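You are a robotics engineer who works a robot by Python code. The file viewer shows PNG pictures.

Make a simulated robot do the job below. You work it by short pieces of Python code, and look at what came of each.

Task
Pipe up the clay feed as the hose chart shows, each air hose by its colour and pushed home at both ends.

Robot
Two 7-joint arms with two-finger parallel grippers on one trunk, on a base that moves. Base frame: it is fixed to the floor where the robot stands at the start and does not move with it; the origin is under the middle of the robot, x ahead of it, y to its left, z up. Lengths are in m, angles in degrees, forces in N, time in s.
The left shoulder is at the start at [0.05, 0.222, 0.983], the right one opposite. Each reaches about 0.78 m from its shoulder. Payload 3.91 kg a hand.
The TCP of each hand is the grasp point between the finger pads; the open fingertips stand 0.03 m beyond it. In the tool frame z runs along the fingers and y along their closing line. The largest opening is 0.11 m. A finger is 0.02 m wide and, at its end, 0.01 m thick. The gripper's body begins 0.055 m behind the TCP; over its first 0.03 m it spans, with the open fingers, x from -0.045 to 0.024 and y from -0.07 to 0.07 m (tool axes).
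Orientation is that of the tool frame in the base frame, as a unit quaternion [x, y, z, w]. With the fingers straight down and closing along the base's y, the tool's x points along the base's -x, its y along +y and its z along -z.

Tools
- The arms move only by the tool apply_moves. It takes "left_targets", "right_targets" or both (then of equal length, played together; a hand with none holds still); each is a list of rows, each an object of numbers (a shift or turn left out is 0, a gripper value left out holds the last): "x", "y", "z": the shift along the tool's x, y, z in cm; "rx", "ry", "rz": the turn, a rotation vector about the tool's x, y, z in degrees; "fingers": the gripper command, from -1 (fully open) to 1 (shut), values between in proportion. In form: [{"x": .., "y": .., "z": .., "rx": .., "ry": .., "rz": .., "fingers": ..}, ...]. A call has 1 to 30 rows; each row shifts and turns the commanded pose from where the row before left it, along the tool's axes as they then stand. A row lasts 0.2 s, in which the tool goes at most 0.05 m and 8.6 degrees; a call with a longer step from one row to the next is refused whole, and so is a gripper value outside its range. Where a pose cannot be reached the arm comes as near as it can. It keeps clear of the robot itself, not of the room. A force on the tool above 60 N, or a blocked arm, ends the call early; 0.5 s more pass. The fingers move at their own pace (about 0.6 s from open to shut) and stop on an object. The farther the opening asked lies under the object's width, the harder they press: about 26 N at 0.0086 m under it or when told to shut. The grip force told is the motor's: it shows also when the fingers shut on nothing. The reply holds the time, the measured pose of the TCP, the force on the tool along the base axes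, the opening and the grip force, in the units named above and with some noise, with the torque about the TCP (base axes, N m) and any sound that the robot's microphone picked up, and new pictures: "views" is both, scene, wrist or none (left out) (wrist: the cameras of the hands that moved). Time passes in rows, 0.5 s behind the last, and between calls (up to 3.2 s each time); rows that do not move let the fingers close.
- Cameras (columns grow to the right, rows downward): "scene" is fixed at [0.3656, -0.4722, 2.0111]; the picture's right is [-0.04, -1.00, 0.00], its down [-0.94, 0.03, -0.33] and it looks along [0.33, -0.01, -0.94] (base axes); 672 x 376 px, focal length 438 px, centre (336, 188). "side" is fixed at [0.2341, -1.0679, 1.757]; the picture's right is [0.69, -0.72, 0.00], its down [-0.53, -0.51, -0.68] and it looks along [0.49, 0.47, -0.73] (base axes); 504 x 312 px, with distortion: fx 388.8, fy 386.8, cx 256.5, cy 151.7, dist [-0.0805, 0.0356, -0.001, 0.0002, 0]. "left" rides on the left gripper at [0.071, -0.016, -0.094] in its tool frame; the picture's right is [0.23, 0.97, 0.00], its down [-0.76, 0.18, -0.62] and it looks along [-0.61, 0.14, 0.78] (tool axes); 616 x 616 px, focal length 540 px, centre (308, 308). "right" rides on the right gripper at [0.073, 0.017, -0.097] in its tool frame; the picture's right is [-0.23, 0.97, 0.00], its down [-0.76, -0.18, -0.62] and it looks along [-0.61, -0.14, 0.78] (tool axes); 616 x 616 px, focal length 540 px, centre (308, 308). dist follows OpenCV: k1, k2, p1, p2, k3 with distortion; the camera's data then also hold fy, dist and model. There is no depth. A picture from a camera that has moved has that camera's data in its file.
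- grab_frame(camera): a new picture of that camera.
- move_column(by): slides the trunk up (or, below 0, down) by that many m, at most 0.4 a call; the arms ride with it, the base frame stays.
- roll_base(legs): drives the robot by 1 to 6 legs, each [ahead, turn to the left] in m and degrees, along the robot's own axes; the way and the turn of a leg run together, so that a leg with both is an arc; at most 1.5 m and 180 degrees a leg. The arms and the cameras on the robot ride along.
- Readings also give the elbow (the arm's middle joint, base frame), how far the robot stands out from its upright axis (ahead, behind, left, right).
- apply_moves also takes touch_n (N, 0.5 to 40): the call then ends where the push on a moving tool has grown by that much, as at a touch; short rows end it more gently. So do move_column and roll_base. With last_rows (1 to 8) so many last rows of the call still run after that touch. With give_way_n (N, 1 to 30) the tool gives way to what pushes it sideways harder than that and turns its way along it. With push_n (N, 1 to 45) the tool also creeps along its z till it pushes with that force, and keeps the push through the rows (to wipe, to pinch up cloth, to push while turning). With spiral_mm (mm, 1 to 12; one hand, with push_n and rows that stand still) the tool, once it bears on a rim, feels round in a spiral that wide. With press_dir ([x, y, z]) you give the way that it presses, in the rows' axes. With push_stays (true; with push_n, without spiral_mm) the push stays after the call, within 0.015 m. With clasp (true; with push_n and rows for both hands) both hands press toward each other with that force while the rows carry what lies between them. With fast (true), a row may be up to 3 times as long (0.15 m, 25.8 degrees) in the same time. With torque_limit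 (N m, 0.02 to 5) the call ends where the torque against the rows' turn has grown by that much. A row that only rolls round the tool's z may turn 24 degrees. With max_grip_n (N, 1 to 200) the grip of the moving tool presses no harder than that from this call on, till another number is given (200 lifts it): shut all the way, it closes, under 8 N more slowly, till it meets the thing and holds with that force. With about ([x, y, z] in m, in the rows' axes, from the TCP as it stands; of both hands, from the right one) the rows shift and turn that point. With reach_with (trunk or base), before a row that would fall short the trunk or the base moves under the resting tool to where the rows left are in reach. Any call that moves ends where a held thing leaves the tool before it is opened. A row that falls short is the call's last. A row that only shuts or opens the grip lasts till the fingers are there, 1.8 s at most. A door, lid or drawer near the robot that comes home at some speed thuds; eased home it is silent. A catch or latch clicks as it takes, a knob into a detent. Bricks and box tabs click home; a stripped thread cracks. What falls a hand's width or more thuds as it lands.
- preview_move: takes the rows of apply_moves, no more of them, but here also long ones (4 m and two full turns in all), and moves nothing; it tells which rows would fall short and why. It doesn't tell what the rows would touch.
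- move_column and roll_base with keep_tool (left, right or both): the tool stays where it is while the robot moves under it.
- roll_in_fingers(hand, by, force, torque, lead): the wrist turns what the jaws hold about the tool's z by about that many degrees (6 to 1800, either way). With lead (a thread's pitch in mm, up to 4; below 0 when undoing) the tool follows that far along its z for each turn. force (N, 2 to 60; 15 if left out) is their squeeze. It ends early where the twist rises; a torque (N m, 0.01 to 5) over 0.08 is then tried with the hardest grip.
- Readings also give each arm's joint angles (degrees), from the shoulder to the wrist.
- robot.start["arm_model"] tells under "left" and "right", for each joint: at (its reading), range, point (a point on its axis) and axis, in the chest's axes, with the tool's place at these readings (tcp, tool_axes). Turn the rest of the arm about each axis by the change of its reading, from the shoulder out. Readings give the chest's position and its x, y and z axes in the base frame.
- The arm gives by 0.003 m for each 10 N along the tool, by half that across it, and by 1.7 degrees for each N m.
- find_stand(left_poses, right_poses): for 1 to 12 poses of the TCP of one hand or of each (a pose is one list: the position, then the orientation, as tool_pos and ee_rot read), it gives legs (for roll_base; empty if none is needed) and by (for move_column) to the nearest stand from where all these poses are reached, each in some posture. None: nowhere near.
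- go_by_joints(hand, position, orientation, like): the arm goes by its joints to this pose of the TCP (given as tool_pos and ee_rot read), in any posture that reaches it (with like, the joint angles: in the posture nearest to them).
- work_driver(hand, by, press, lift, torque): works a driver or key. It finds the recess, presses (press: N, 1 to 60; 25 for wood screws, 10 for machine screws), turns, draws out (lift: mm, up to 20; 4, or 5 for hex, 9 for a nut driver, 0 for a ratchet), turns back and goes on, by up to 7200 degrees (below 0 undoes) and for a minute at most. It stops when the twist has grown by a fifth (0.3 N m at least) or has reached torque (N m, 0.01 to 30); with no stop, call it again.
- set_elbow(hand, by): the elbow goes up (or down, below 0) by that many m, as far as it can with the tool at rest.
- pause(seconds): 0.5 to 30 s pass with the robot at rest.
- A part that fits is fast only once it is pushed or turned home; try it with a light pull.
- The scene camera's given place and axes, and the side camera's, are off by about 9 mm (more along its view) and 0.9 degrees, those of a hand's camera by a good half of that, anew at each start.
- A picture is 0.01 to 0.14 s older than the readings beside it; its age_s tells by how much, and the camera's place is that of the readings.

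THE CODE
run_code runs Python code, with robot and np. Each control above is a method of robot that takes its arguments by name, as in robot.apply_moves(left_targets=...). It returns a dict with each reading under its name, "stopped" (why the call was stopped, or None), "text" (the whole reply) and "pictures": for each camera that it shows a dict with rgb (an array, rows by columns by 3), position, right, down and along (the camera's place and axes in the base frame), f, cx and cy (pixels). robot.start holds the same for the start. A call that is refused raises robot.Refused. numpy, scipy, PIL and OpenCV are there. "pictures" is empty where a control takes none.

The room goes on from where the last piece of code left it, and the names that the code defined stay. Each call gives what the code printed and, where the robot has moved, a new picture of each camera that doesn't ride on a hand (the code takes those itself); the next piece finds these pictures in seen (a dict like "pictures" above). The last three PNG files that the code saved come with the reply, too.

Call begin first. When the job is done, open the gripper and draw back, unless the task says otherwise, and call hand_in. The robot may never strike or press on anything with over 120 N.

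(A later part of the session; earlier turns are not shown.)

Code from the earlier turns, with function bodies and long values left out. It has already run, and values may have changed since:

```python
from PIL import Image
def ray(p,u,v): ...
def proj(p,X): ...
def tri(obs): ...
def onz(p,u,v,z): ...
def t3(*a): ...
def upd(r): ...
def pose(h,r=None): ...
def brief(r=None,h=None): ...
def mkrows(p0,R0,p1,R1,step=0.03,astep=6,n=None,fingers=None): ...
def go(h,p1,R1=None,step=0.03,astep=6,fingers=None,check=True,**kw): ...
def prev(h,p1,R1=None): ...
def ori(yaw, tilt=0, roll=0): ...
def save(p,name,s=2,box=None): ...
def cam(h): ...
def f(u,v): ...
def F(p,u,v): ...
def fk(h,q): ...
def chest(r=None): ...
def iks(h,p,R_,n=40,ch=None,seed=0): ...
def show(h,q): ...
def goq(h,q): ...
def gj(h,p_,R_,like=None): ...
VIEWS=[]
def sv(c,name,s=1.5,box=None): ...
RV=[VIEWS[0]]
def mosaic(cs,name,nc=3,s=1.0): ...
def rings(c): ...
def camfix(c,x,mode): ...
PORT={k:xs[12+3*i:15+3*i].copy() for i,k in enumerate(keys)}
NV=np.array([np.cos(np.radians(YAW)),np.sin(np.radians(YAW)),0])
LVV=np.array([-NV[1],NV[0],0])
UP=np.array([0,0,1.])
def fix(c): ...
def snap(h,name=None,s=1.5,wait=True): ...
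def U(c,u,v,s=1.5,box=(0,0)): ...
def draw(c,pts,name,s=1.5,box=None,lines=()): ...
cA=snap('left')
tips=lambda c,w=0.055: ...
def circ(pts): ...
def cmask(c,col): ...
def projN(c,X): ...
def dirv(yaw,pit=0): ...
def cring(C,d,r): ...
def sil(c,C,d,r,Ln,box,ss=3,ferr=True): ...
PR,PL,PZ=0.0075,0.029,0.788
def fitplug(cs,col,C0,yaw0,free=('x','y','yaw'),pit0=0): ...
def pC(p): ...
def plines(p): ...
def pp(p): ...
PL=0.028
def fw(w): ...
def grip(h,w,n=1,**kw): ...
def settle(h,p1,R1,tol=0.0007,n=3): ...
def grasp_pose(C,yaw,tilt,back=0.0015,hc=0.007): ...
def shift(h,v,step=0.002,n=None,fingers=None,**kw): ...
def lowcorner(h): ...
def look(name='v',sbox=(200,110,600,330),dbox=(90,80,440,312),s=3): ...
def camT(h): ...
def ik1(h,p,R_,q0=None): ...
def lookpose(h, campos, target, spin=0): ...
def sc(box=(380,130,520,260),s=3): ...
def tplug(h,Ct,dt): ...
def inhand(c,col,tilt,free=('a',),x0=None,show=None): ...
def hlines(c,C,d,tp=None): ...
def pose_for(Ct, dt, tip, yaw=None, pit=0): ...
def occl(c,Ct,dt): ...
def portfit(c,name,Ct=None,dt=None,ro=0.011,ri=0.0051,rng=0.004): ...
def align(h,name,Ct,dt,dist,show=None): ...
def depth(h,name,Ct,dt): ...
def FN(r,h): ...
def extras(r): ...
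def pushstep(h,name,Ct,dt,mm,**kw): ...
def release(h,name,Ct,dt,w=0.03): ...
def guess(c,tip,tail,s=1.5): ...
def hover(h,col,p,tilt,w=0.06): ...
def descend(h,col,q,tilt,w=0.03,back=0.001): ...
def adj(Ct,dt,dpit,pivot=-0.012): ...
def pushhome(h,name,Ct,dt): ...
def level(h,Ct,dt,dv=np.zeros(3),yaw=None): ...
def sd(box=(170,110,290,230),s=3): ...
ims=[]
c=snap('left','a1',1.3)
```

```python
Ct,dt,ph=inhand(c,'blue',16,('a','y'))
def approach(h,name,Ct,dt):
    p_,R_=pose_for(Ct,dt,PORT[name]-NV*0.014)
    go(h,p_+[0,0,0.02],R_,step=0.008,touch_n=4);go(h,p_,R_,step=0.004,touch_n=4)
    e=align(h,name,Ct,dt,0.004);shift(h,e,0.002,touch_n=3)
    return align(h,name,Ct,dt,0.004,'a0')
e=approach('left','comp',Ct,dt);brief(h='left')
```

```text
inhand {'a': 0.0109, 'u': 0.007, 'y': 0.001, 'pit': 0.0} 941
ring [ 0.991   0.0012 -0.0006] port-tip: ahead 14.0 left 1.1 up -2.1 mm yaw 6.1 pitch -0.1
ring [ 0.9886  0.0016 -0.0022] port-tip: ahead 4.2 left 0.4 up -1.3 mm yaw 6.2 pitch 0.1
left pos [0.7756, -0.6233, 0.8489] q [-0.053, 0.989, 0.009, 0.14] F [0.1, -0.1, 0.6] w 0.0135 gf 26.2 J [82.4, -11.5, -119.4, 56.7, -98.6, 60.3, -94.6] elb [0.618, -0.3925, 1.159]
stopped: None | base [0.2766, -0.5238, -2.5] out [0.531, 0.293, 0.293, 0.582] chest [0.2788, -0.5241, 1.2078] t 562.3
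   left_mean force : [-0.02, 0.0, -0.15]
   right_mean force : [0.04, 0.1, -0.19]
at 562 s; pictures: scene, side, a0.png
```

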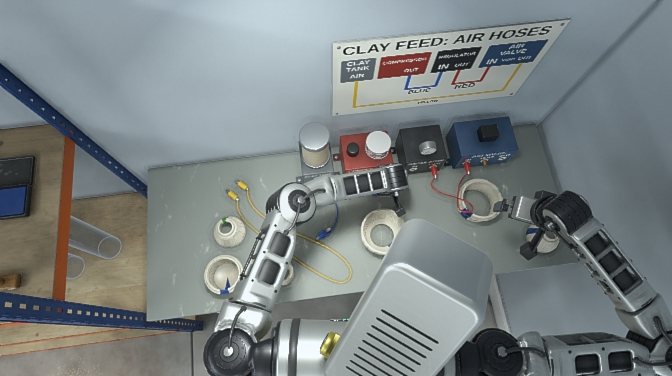

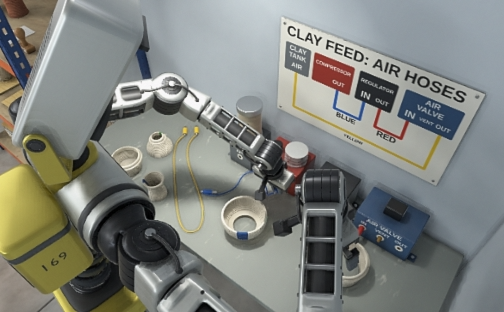

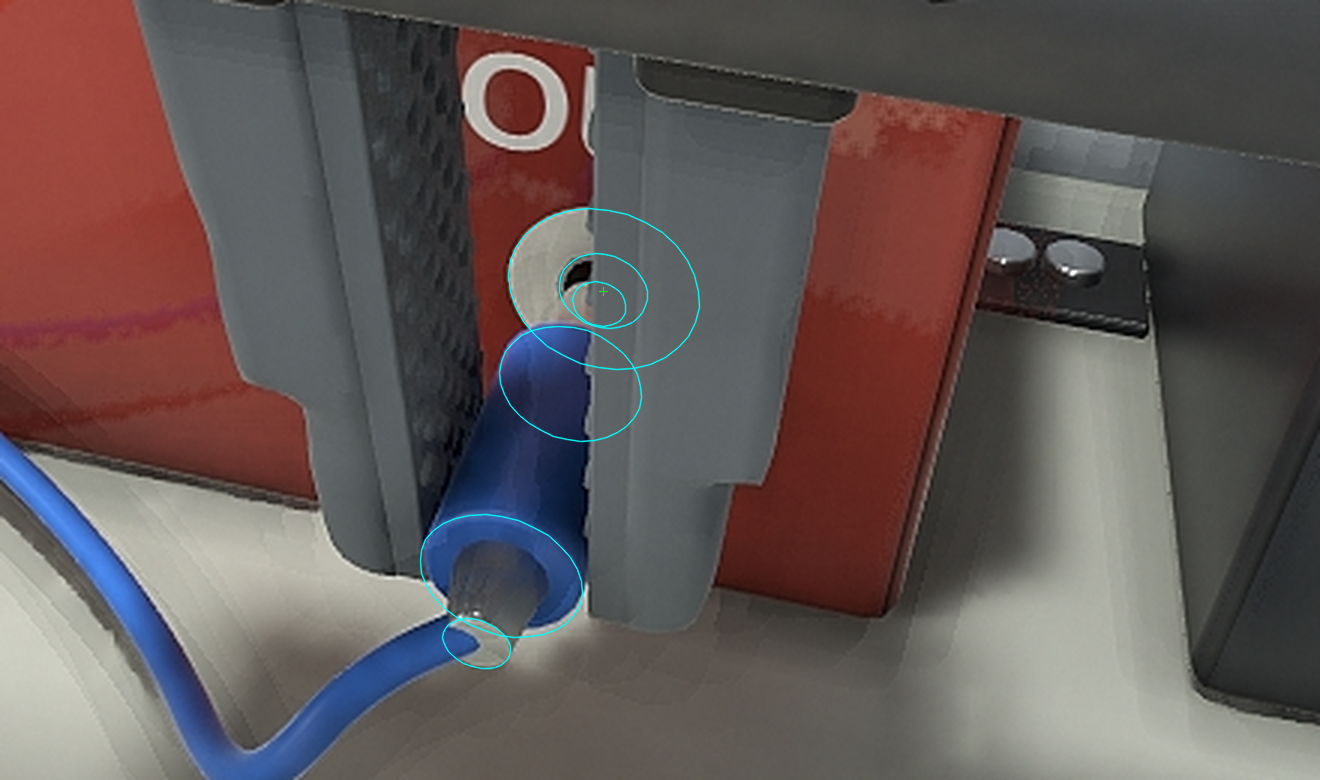

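```python
def final(h,name,Ct,dt,e):
    for i in range(2):
        if np.abs([e@LVV,e@UP]).max()<=0.0006:break
        shift(h,(e-NV*(e@NV))*0.7+NV*0.0005,n=1);e=align(h,name,Ct,dt,0.003)
    s=pushhome(h,name,Ct,dt);c=snap(h);draw(c,[],'a1',3,(120,220,560,480),hlines(c,Ct,dt)+[cring(PORT[name],NV,0.011)]);brief(h=h);return s
print(final('left','comp',Ct,dt,e))
```

```text
ring [ 0.9895  0.0012 -0.0022] port-tip: ahead 4.5 left 0.2 up 0.6 mm yaw 6.1 pitch 0.0
ring [ 0.9918  0.0002 -0.0018] port-tip: ahead 4.3 left -0.6 up -0.1 mm yaw 6.1 pitch 0.0
depth [-2.3  1.  -0.4] F [-0.1  0.4  0.2] T [-0.02, -0.01, 0.0] w 0.0135  
depth [-1.1  0.2 -2.8] F [-0.1 -0.2 -0.1] T [-0.04, -0.04, 0.0] w 0.0135  
depth [ 0.9  0.1 -0.3] F [-0.4 -0.7  1.2] T [0.02, -0.02, -0.02] w 0.0135  
depth [ 3.4  0.9 -1.8] F [-2.2  0.7  2.7] T [0.01, -0.03, 0.02] w 0.0135  
depth [ 3.1  0.8 -1.1] F [-3.7 -0.1  2.8] T [0.03, -0.01, -0.02] w 0.0135  
depth [ 6.7  1.1 -0.7] F [-3.2  0.6  2.5] T [0.03, -0.01, 0.01] w 0.0135  
depth [ 7.5  0.5 -1.8] F [-4.2  1.3  2.4] T [-0.01, -0.01, 0.08] w 0.0135  
depth [ 7.4  1.  -2.3] F [-6.5  0.5  3. ] T [0.02, 0.0, -0.01] w 0.0135  
depth [ 7.9  1.  -2.2] F [-7.9  1.6  3.3] T [0.01, 0.08, 0.06] w 0.0135  
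depth [10.   0.  -1.5] F [-11.    2.6   4.2] T [0.03, 0.16, 0.09] w 0.0135  
depth [11.9  0.3 -1.7] F [-9.4  1.9  2.1] T [0.02, 0.16, 0.07] w 0.0135  
depth [12.3  0.2 -1.7] F [-8.6  2.8  2.3] T [0.07, 0.13, 0.11] w 0.0135  {'heard': 'snap'}
depth [13.7  0.2 -1.6] F [-9.3  1.9  2.4] T [0.04, 0.13, 0.05] w 0.0135  
depth [13.7  0.2 -1.6] F [-13.1   3.9   5.4] T [0.05, 0.22, 0.07] w 0.0135  
depth [13.7  0.2 -1.6] F [-18.5   6.7   6. ] T [0.14, 0.26, 0.22] w 0.0135  
left pos [0.794, -0.6224, 0.8488] q [-0.052, 0.99, 0.01, 0.131] F [-19.1, 5.3, 6.0] w 0.0135 gf 26.3 J [80.4, -13.2, -118.1, 48.4, -96.0, 60.8, -102.1] elb [0.6158, -0.4018, 1.1524]
stopped: None | base [0.2766, -0.5238, -2.5] out [0.549, 0.293, 0.293, 0.582] chest [0.2763, -0.5233, 1.2101] t 584.2
   left_mean force : [-19.46, 4.71, 6.78]
   right_mean force : [0.11, 0.53, -0.35]
True
at 584 s; pictures: scene, side, a1.png
```

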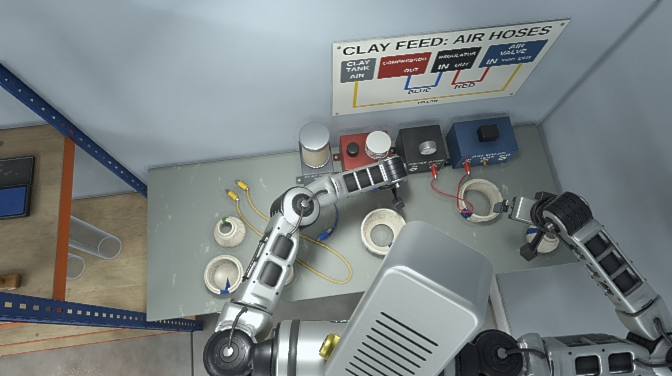

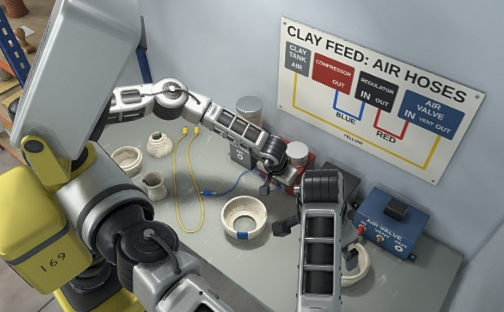

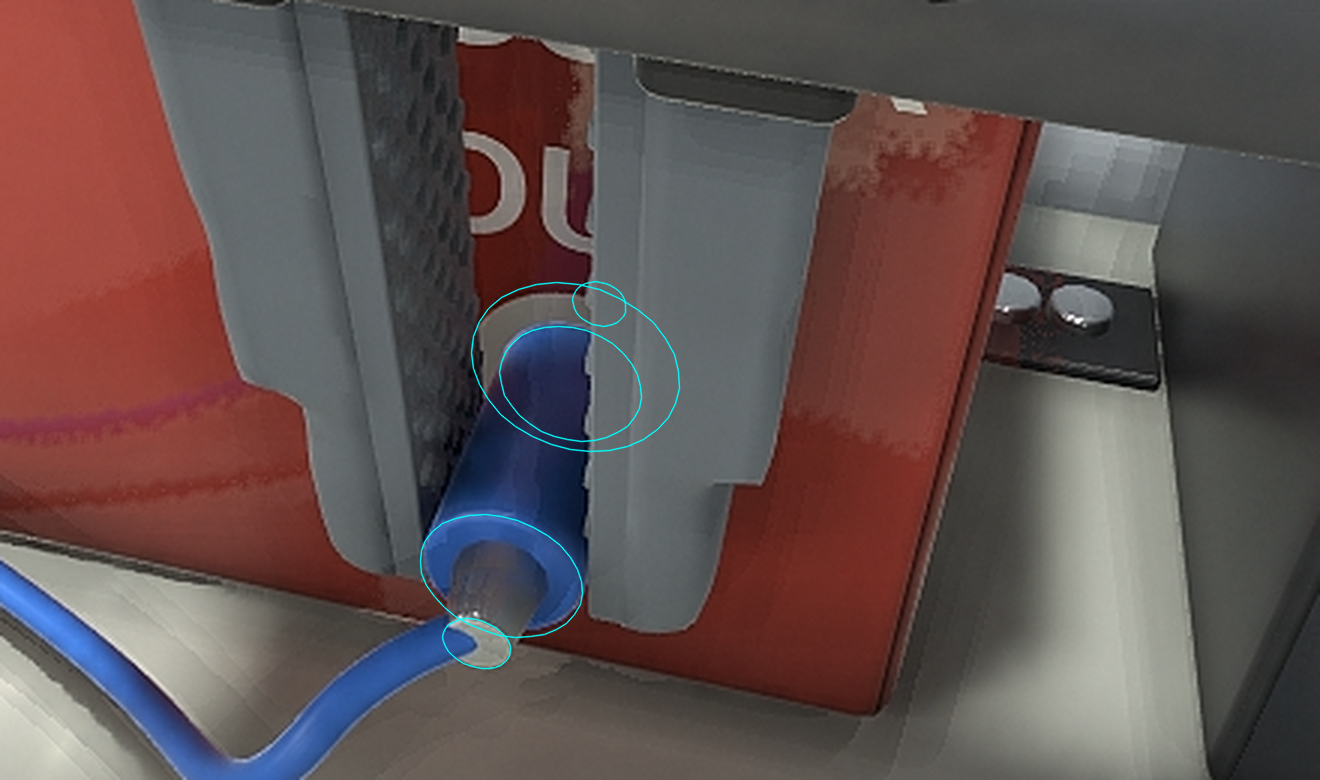

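```python
release('left','comp',Ct,dt,0.028);snap('left','a0',1.2)
go('left',[0.70,-0.45,1.03],ori(10,12));go('left',[0.68,-0.20,1.03],ori(30,10),fingers=-1)
r=upd(robot.move_column(by=-0.06))
go('right',[0.66,-0.68,1.02],ori(-25,10));
print(prev('right',[0.645,-0.44,0.93],ori(-45,5)))
go('right',[0.645,-0.44,0.93],ori(-45,5));c=snap('right','a1',1.5);brief()
```

```text
depth [13.7  0.2 -1.6] F [-8.3  1.4  2.4] T [0.04, 0.22, 0.08] w 0.0135  
depth [13.8  0.2 -1.5] F [-3.5 -1.1  0.8] T [-0.01, 0.15, -0.07] w 0.0135  
depth [13.7  0.3 -1.4] F [-2.6 -0.   0.8] T [-0.02, 0.09, 0.0] w 0.0135  
depth [13.7  0.3 -1.5] F [-2.7 -0.3 -2. ] T [-0.03, 0.16, -0.01] w 0.0135  
go err left 0.0046 0.4
every row is in reach
left pos [0.6794, -0.2033, 0.9687] q [-0.254, 0.963, 0.024, 0.086] F [-0.3, -0.8, 0.1] w 0.1099 gf 0.0 J [122.3, 74.5, -124.5, 121.2, -94.7, 80.9, -102.4] elb [0.4399, -0.0289, 1.1889]
right pos [0.646, -0.4403, 0.9273] q [0.385, 0.922, -0.015, 0.041] F [-0.1, -0.1, -0.3] w 0.1102 gf 0.0 J [82.7, -4.6, -88.3, 88.0, -101.0, 95.3, -45.3] elb [0.6133, -0.7183, 1.1094]
stopped: None | base [0.2766, -0.5238, -2.5] out [0.432, 0.293, 0.573, 0.293] chest [0.2788, -0.5231, 1.1476] t 604.0
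   left_mean force : [-0.13, 0.12, 0.32]
   right_mean force : [0.32, -0.13, 0.1]
at 604 s; pictures: scene, side, a0.png, a1.png
```

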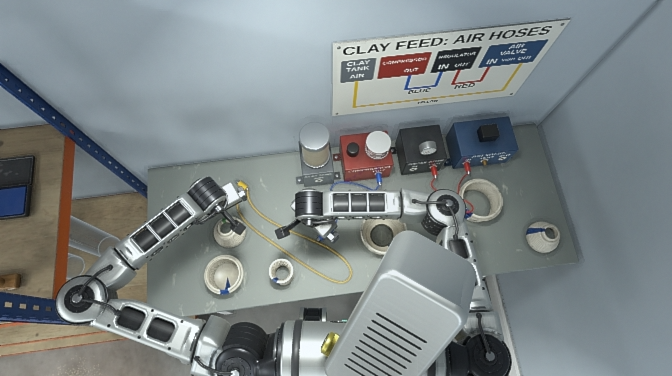

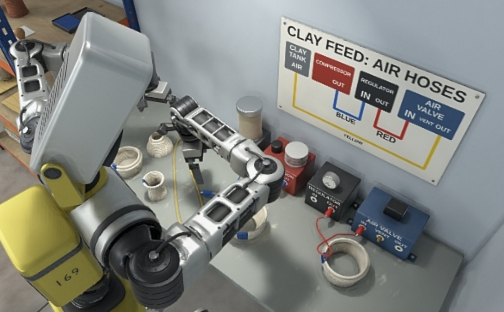

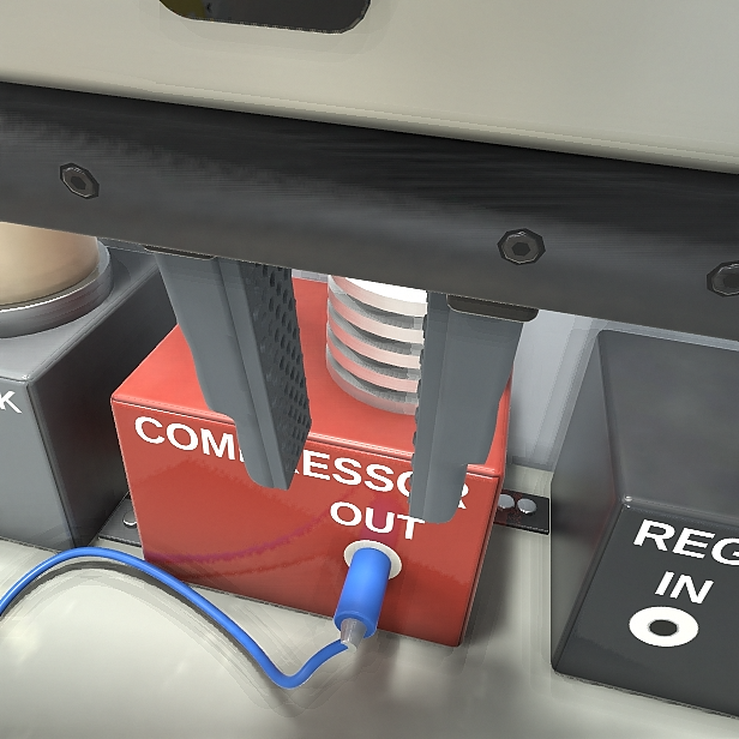

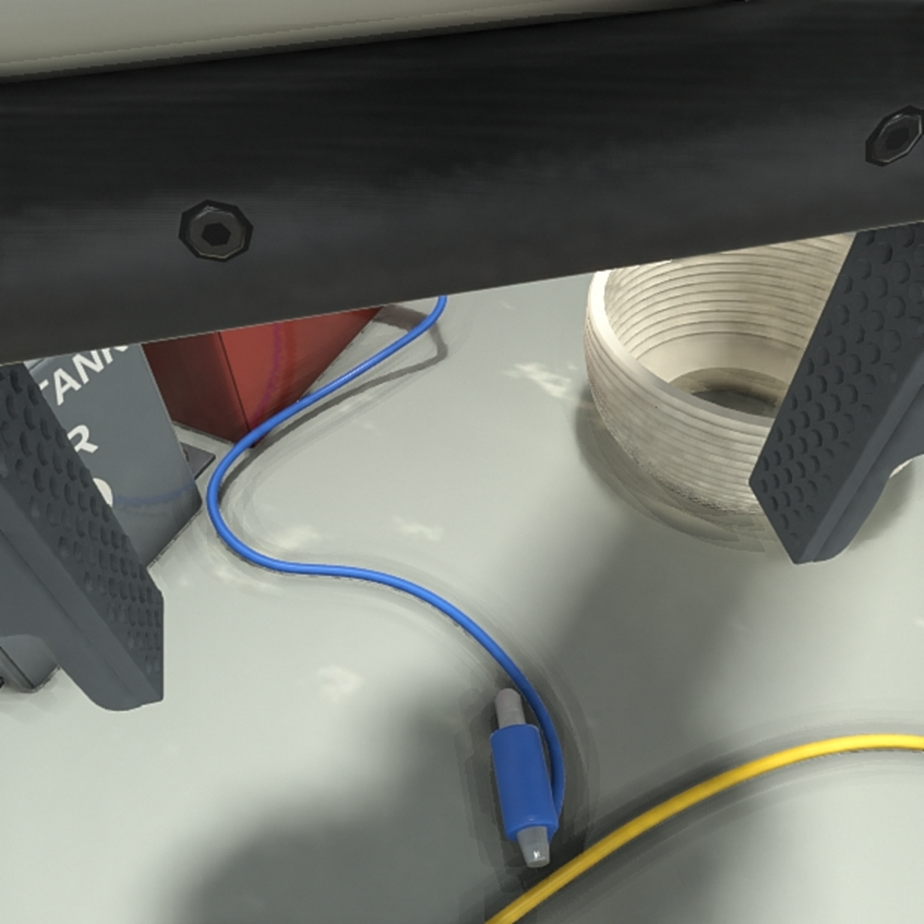

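```python
C0,y0=guess(c,(507,690),(537,864));p=dict(x=C0[0],y=C0[1],z=PZ,yaw=y0,pit=0,r=PR,L=PL);print(pp(p))
gp,gR=grasp_pose(pC(p),p['yaw'],15);print(prev('right',gp,gR))
q,c=hover('right','blue',p,15,0.05);draw(c,[],'a0',3,(120,280,560,600),plines(q));brief(h='right')
```

```text
{'x': 0.6445, 'y': -0.4554, 'z': 0.788, 'yaw': -51.3079, 'pit': 0.0, 'r': 0.0075, 'L': 0.028}
every row is in reach
{'x': 0.6431, 'y': -0.4569, 'z': 0.788, 'yaw': -51.6731, 'pit': 0.0, 'r': 0.0075, 'L': 0.028}
right pos [0.6328, -0.442, 0.866] q [0.428, 0.895, -0.058, 0.114] F [0.0, -0.1, -0.3] w 0.0499 gf 0.0 J [78.9, -10.1, -98.4, 85.3, -108.5, 95.2, -34.5] elb [0.6068, -0.6878, 1.0908]
stopped: None | base [0.2767, -0.5238, -2.5] out [0.432, 0.293, 0.573, 0.293] chest [0.2789, -0.5231, 1.1476] t 606.0
   left_mean force : [-0.48, -0.09, 0.15]
   right_mean force : [-0.22, 0.06, 0.17]
at 606 s; pictures: scene, side, a0.png
```

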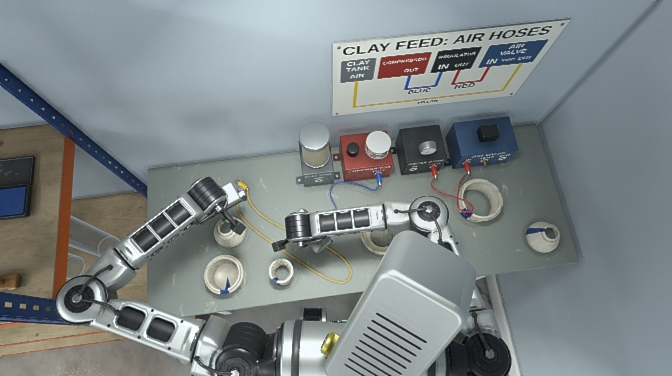

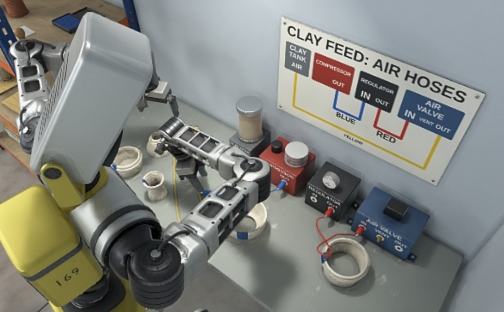

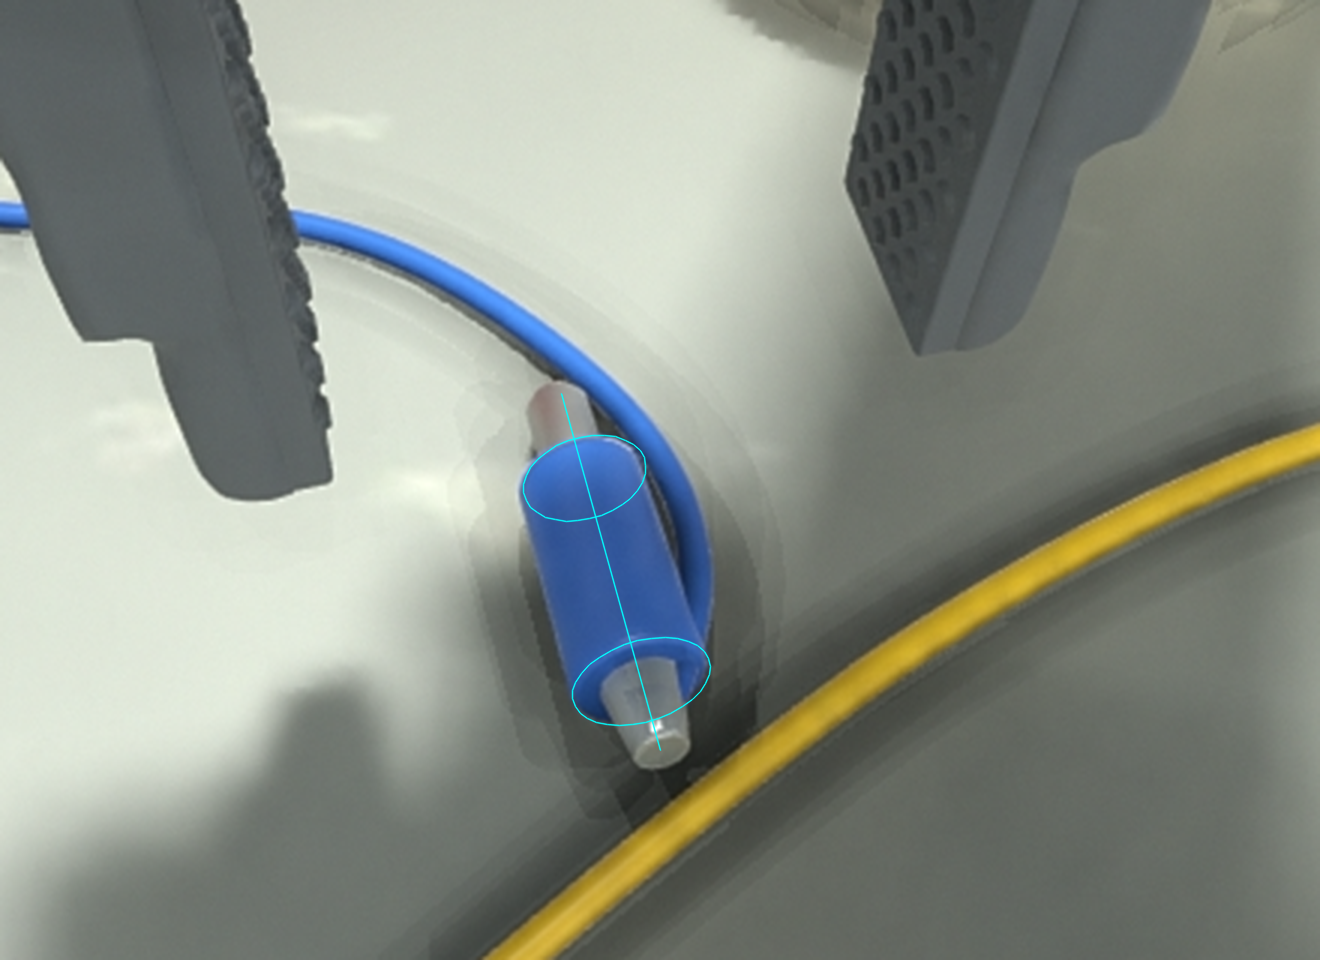

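```python
g0=fix(RV[0]);g3=fix(RV[3])
G,e_=tri([U(g0,287,405),U(g3,257,192,0.8)]);print('gauge',G,e_,'behind face',(G-PORT['rin'])@NV)
print('gauge low rim',tri([U(g0,291,460),U(g3,258,226,0.8)]))
cv=[v for v in VIEWS if v['h']=='left' and np.linalg.norm(v['tp']-[0.5785,-0.2662,0.9672])<0.003][0]
print('vase mark',tri([U(cA,105,857,2),U(cv,625,787)]),tri([U(cA,145,909,2),U(cv,671,829)]))
for z in(0.85,0.86,0.87):print(z,circ([onz(*U(cA,*p,2),z) for p in[(95,810),(230,936),(384,770),(280,642)]]),circ([onz(*U(cv,*p),z) for p in[(561,700),(680,830),(764,720),(655,607)]]))
for tl in(8,10,12,15):
    gp,gR=grasp_pose(pC(q),q['yaw'],tl);print(tl,gp+gR.apply(camT('right')[0]))
```

```text
gauge [ 0.8452 -0.7521  0.9139] [0.2, 0.2] behind face 0.013263804870601095
gauge low rim (array([ 0.8488, -0.7491,  0.8906]), [0.4, 0.4])
vase mark (array([ 0.5175, -0.3204,  0.8589]), [3.3, 3.3]) (array([ 0.5062, -0.3306,  0.8553]), [0.2, 0.2])
0.85 (array([ 0.536 , -0.3389]), np.float64(0.03270005401352017)) (array([ 0.5359, -0.3444]), np.float64(0.03265230534450146))
0.86 (array([ 0.5351, -0.3437]), np.float64(0.031276709205294316)) (array([ 0.5359, -0.3397]), np.float64(0.0312880898331978))
0.87 (array([ 0.5342, -0.3485]), np.float64(0.029853364397070162)) (array([ 0.5359, -0.3349]), np.float64(0.029923874321897612))
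8 [ 0.6022 -0.3757  0.8982]
10 [ 0.5998 -0.3727  0.8954]
12 [ 0.5975 -0.3697  0.8924]
15 [ 0.5941 -0.3655  0.8878]
at 606 s; pictures: none, as the robot has not moved
```

```python
c=descend('right','blue',q,15,w=0.036,back=0.002);cg0=c
r=shift('right',[0,0,0.04],0.006);c=snap('right');Ct,dt,ph=inhand(c,'blue',15,('a','y'))
Image.fromarray(np.hstack([draw(cg0,[],None,3,(170,220,470,520)),draw(c,[],None,3,(170,220,470,520),hlines(c,Ct,dt))])).save('a0.png');brief(h='right')
```

```text
{'x': 0.6437, 'y': -0.4574, 'z': 0.788, 'yaw': -51.8775, 'pit': 0.0, 'r': 0.0075, 'L': 0.028} corr [-0.0006 -0.0007 -0.0027]
touch [0.3, 0.3, 0.0] 0.7795319348128642
w 0.0142 25.9 [-1.4, -0.3, 0.3]
inhand {'a': 0.0089, 'u': 0.007, 'y': 0.0, 'pit': 0.0} 352
right pos [0.637, -0.4502, 0.8507] q [0.432, 0.892, -0.057, 0.118] F [-0.2, 0.1, 0.4] w 0.0143 gf 26.3 J [78.2, -8.8, -100.3, 85.5, -109.7, 93.3, -34.3] elb [0.6049, -0.694, 1.0837]
stopped: None | base [0.2767, -0.5238, -2.5] out [0.432, 0.293, 0.573, 0.293] chest [0.2789, -0.5231, 1.1476] t 617.3
   left_mean force : [0.15, -0.1, 0.31]
   right_mean force : [0.26, 0.22, 0.66]
at 617 s; pictures: scene, side, a0.png
```

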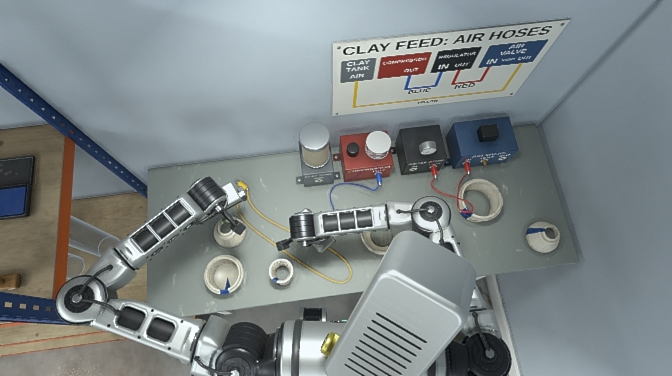

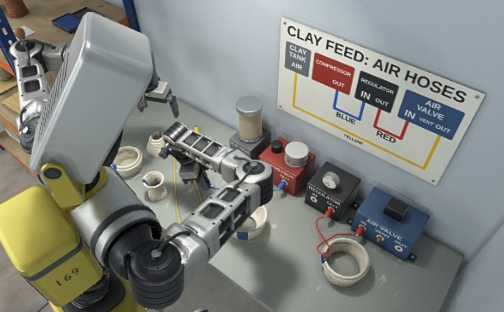

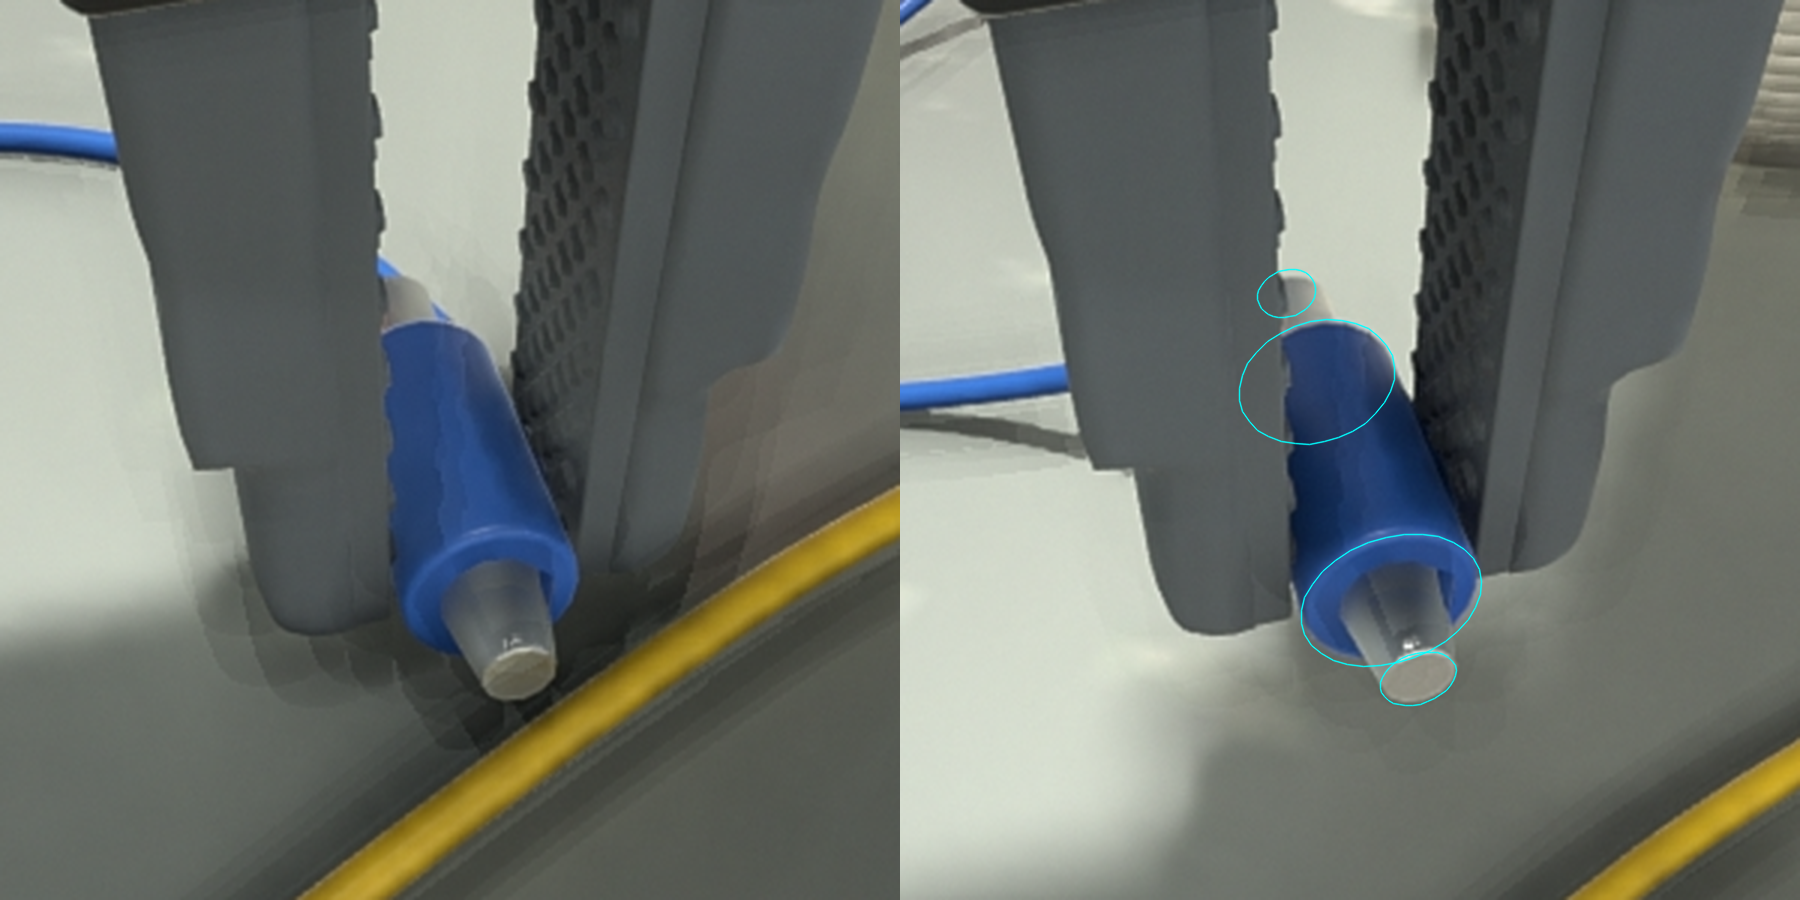

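```python
cs=[]
for p_,yw in (([0.65,-0.47,0.97],-45),([0.66,-0.60,1.02],-20),([0.70,-0.73,1.02],6),([0.76,-0.735,0.96],6)):
    r=go('right',p_,ori(yw,15),step=0.008,astep=3,touch_n=4);cs.append(snap('right'));print(r['right_gripper_width'],r['stopped'])
mosaic(cs,'a0',2,0.9);look('a1',(280,120,500,280),(200,100,380,260),4)
```

```text
0.016 None
0.0161 None
0.016 None
0.016 None
at 647 s; pictures: scene, side, a0.png, a1.png
```

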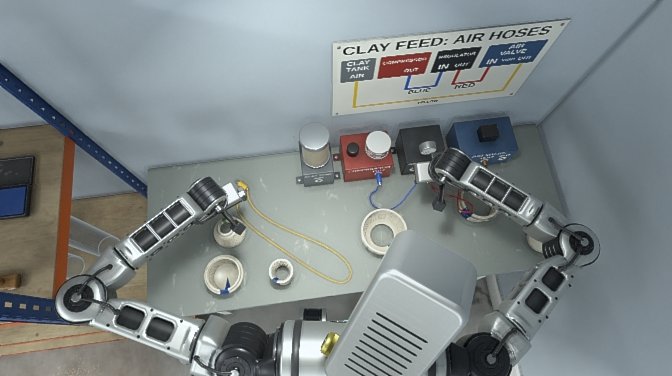

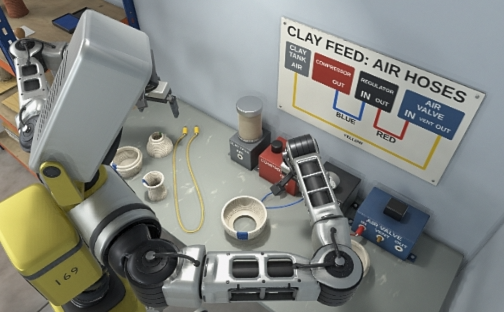

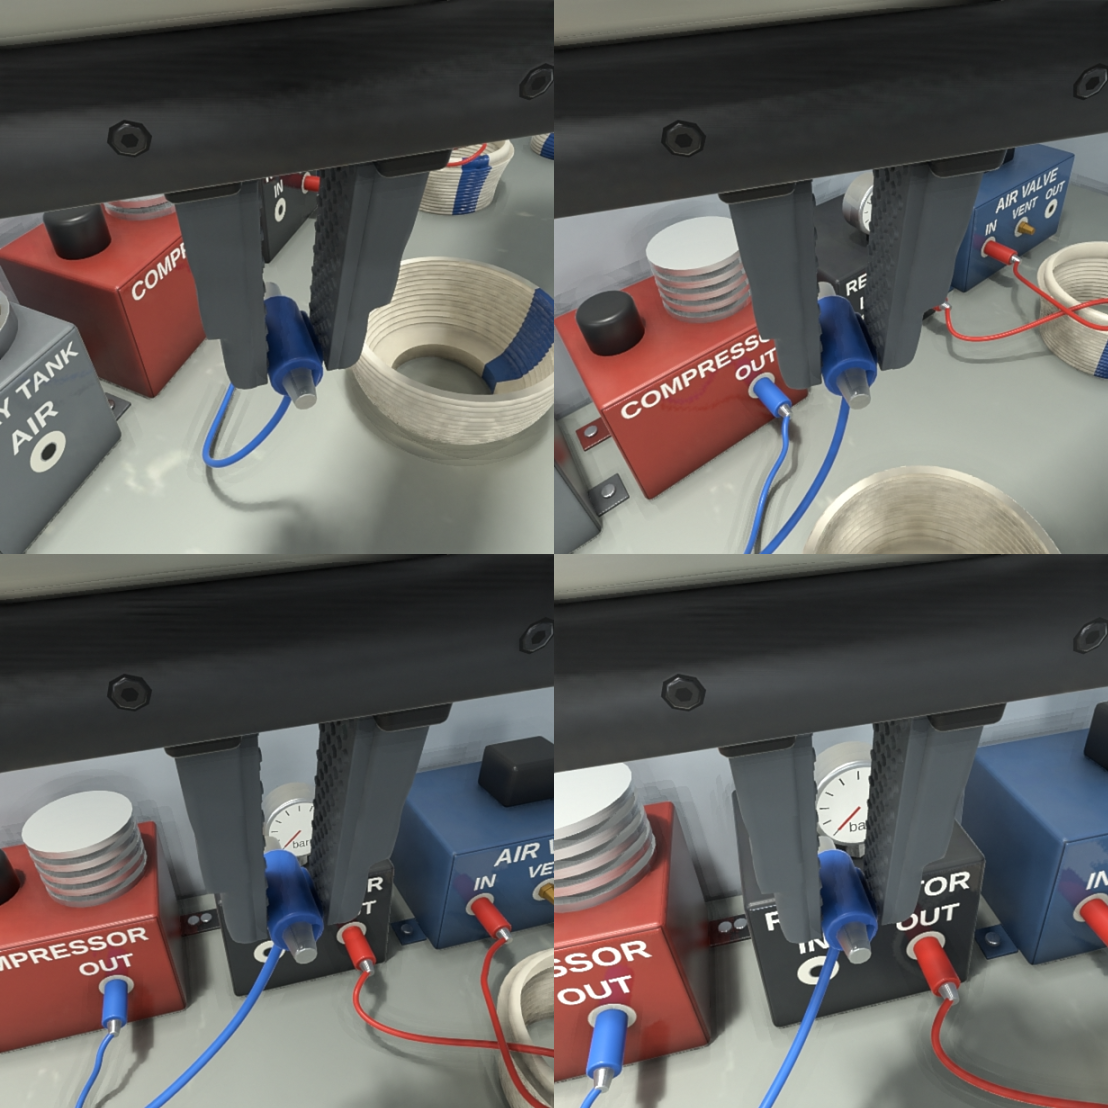

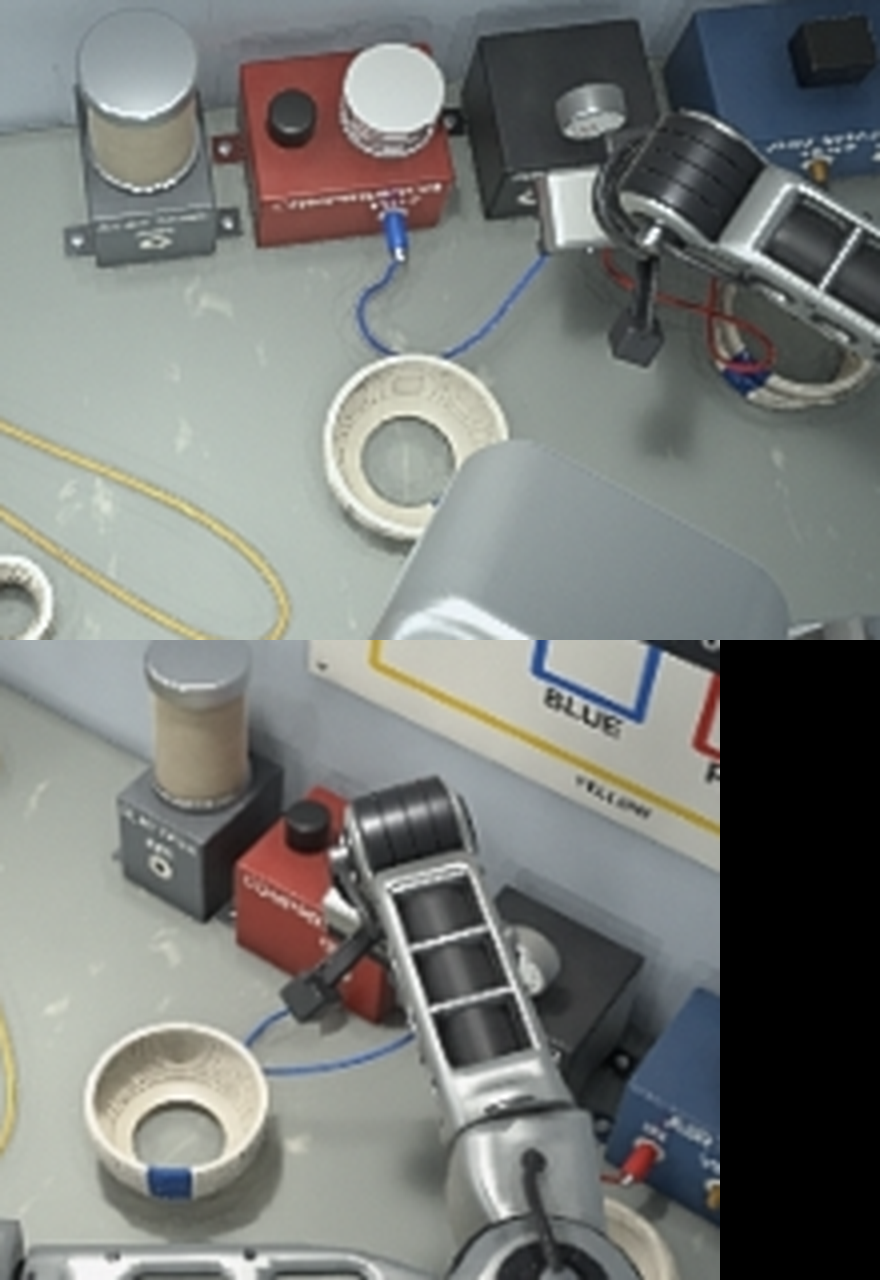

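```python
gp,gR=grasp_pose([0.675,-0.755,PZ],-25,15)
go('right',gp+UP*0.10,gR,step=0.008,astep=3);go('right',gp+UP*0.008,gR,step=0.006,touch_n=4)
r=shift('right',[0,0,-0.012],0.0006,touch_n=2.5);print(r['stopped'],lowcorner('right'));shift('right',[0,0,0.0008],n=1)
ca=snap('right');grip('right',0.02);grip('right',0.026);grip('right',0.034);cb=snap('right');upd(robot.pause(seconds=1.5));cc=snap('right')
Image.fromarray(np.hstack([draw(c,[],None,2,(150,220,490,600)) for c in(ca,cb,cc)])).save('a0.png')
```

```text
stopped in row 16 (right hand): the force on the tool changed by as much as was asked; the commanded pose now lies on the row's line, as far along as the tool got 0.7822237772581
at 667 s; pictures: scene, side
```

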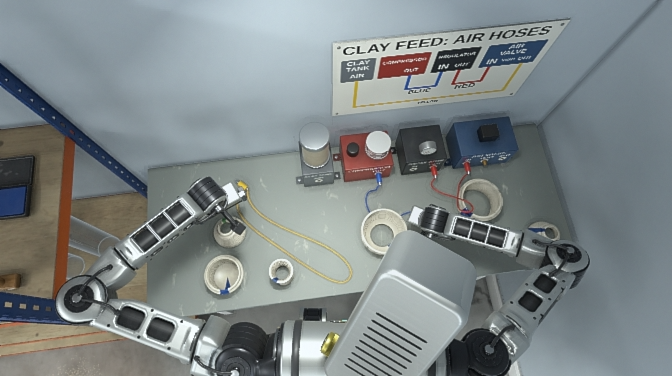

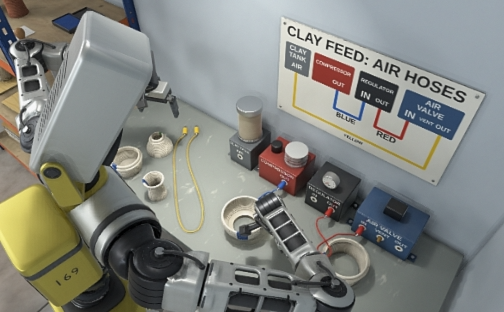

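View /workdir/runs/start0/a0.png

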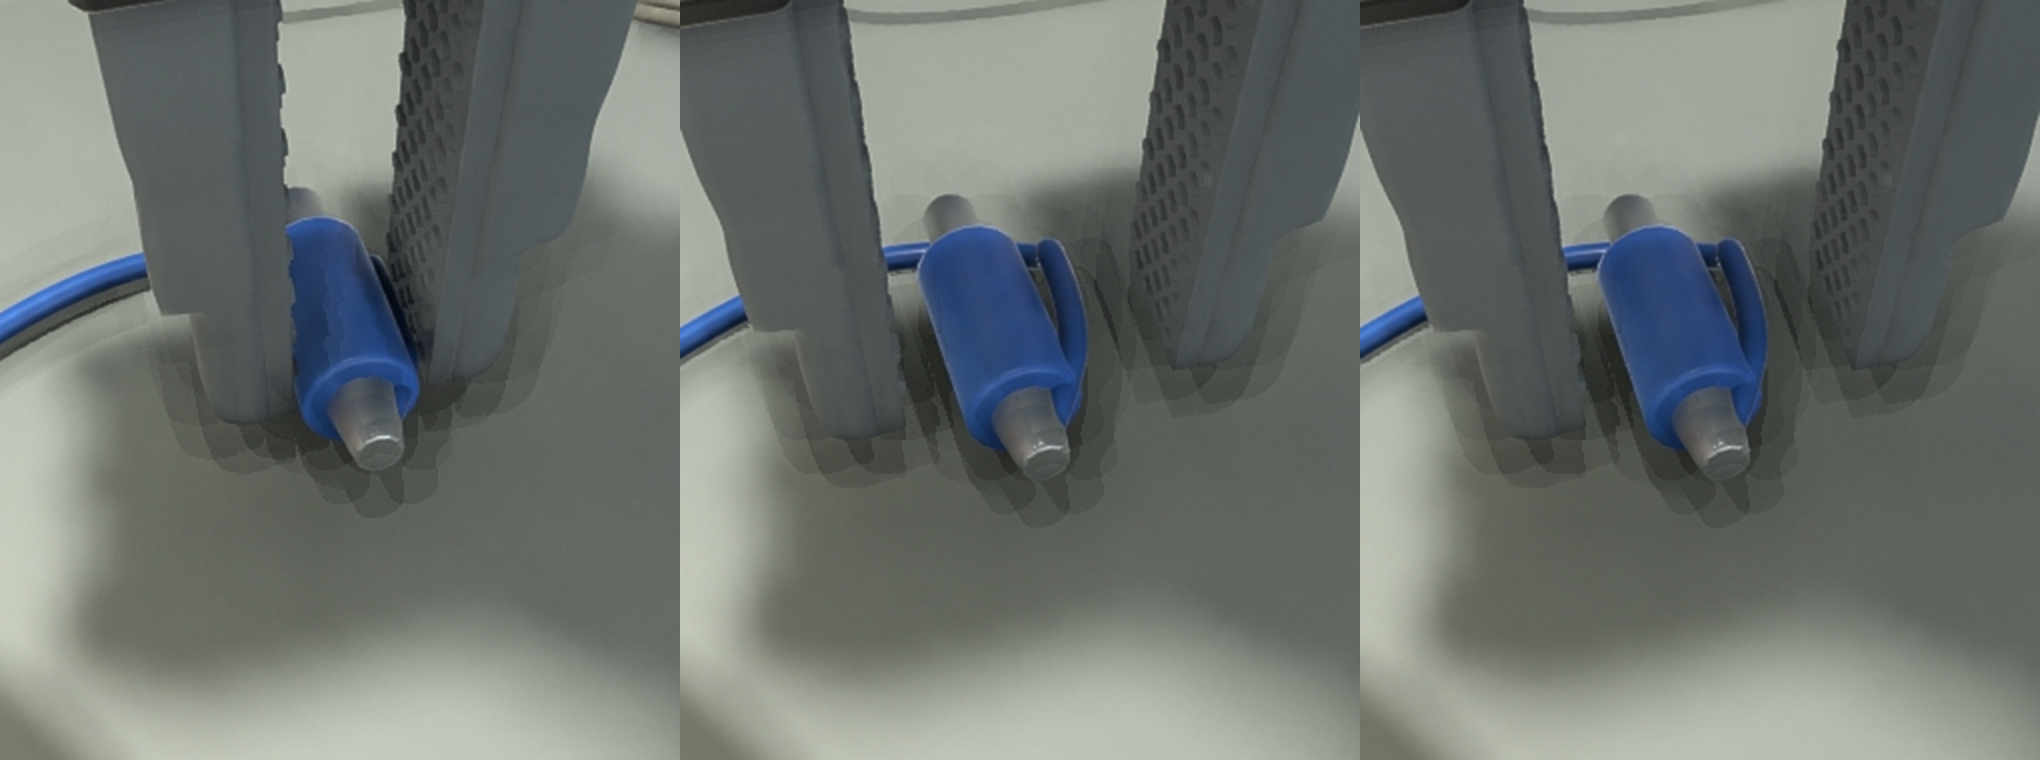

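```python
shift('right',[0,0,0.03],0.006);c=snap('right')
q=fitplug([c],'blue',[0.675,-0.755],-25);print(pp(q));draw(c,[],'a1',2,(120,220,560,600),plines(q))
R_=ori(q['yaw'],0);d=dirv(q['yaw']);gp=pC(q)-d*(PL/2+0.005)+UP*0.023
go('right',gp+UP*0.025,R_,step=0.01,astep=3,fingers=fw(0.028));go('right',gp+UP*0.005,R_,step=0.005,touch_n=4);snap('right','a0',1.5)
```

```text
{'x': 0.6773, 'y': -0.7509, 'z': 0.788, 'yaw': -22.5897, 'pit': 0.0, 'r': 0.0075, 'L': 0.028}
at 673 s; pictures: scene, side, a1.png, a0.png
```

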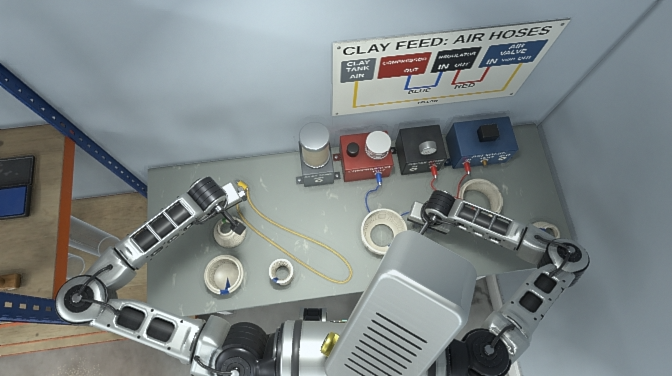

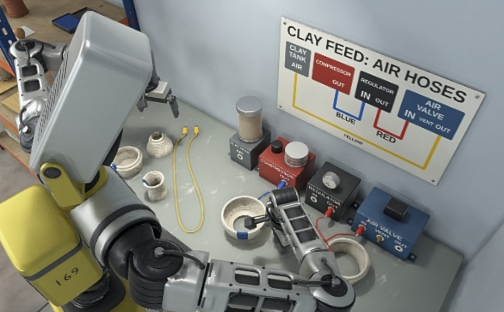

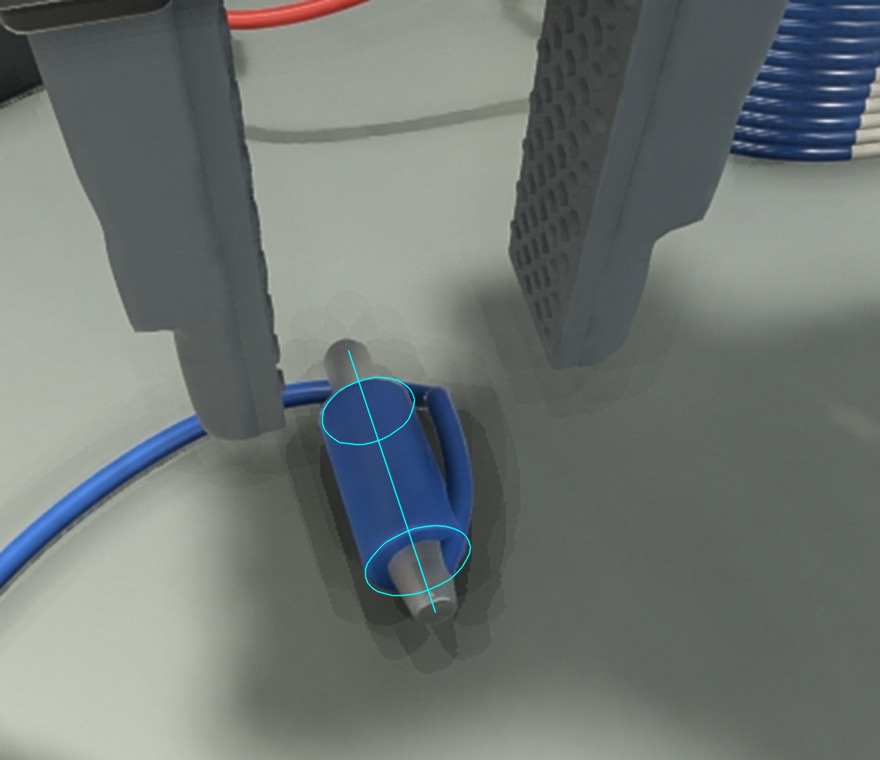

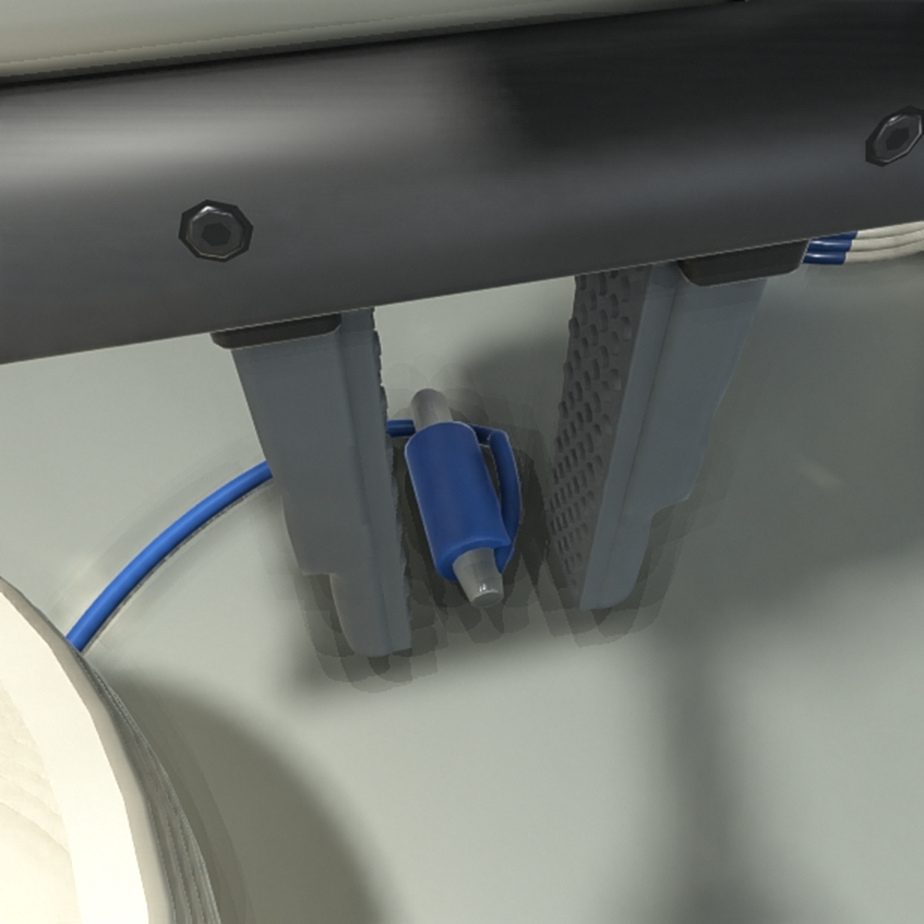

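```python
r=shift('right',[0,0,-0.010],0.0005,touch_n=2.5);print(r['stopped'],lowcorner('right'));shift('right',[0,0,0.002],n=1)
grip('right',0.019);r=grip('right',0,2);print(r['right_gripper_width']);ca=snap('right')
r=shift('right',[0,0,0.05],0.005);cb=snap('right');print(r['right_gripper_width'])
r=shift('right',[0.01,-0.02,0.07],0.005);cc=snap('right');print(r['right_gripper_width'])
Image.fromarray(np.hstack([draw(c,[],None,1.6,(120,200,490,616)) for c in(ca,cb,cc)])).save('a0.png')
```

```text
stopped in row 18 (right hand): the force on the tool changed by as much as was asked; the commanded pose now lies on the row's line, as far along as the tool got 0.7789378159969749
0.0131
0.0131
0.0131
at 686 s; pictures: scene, side, a0.png
```

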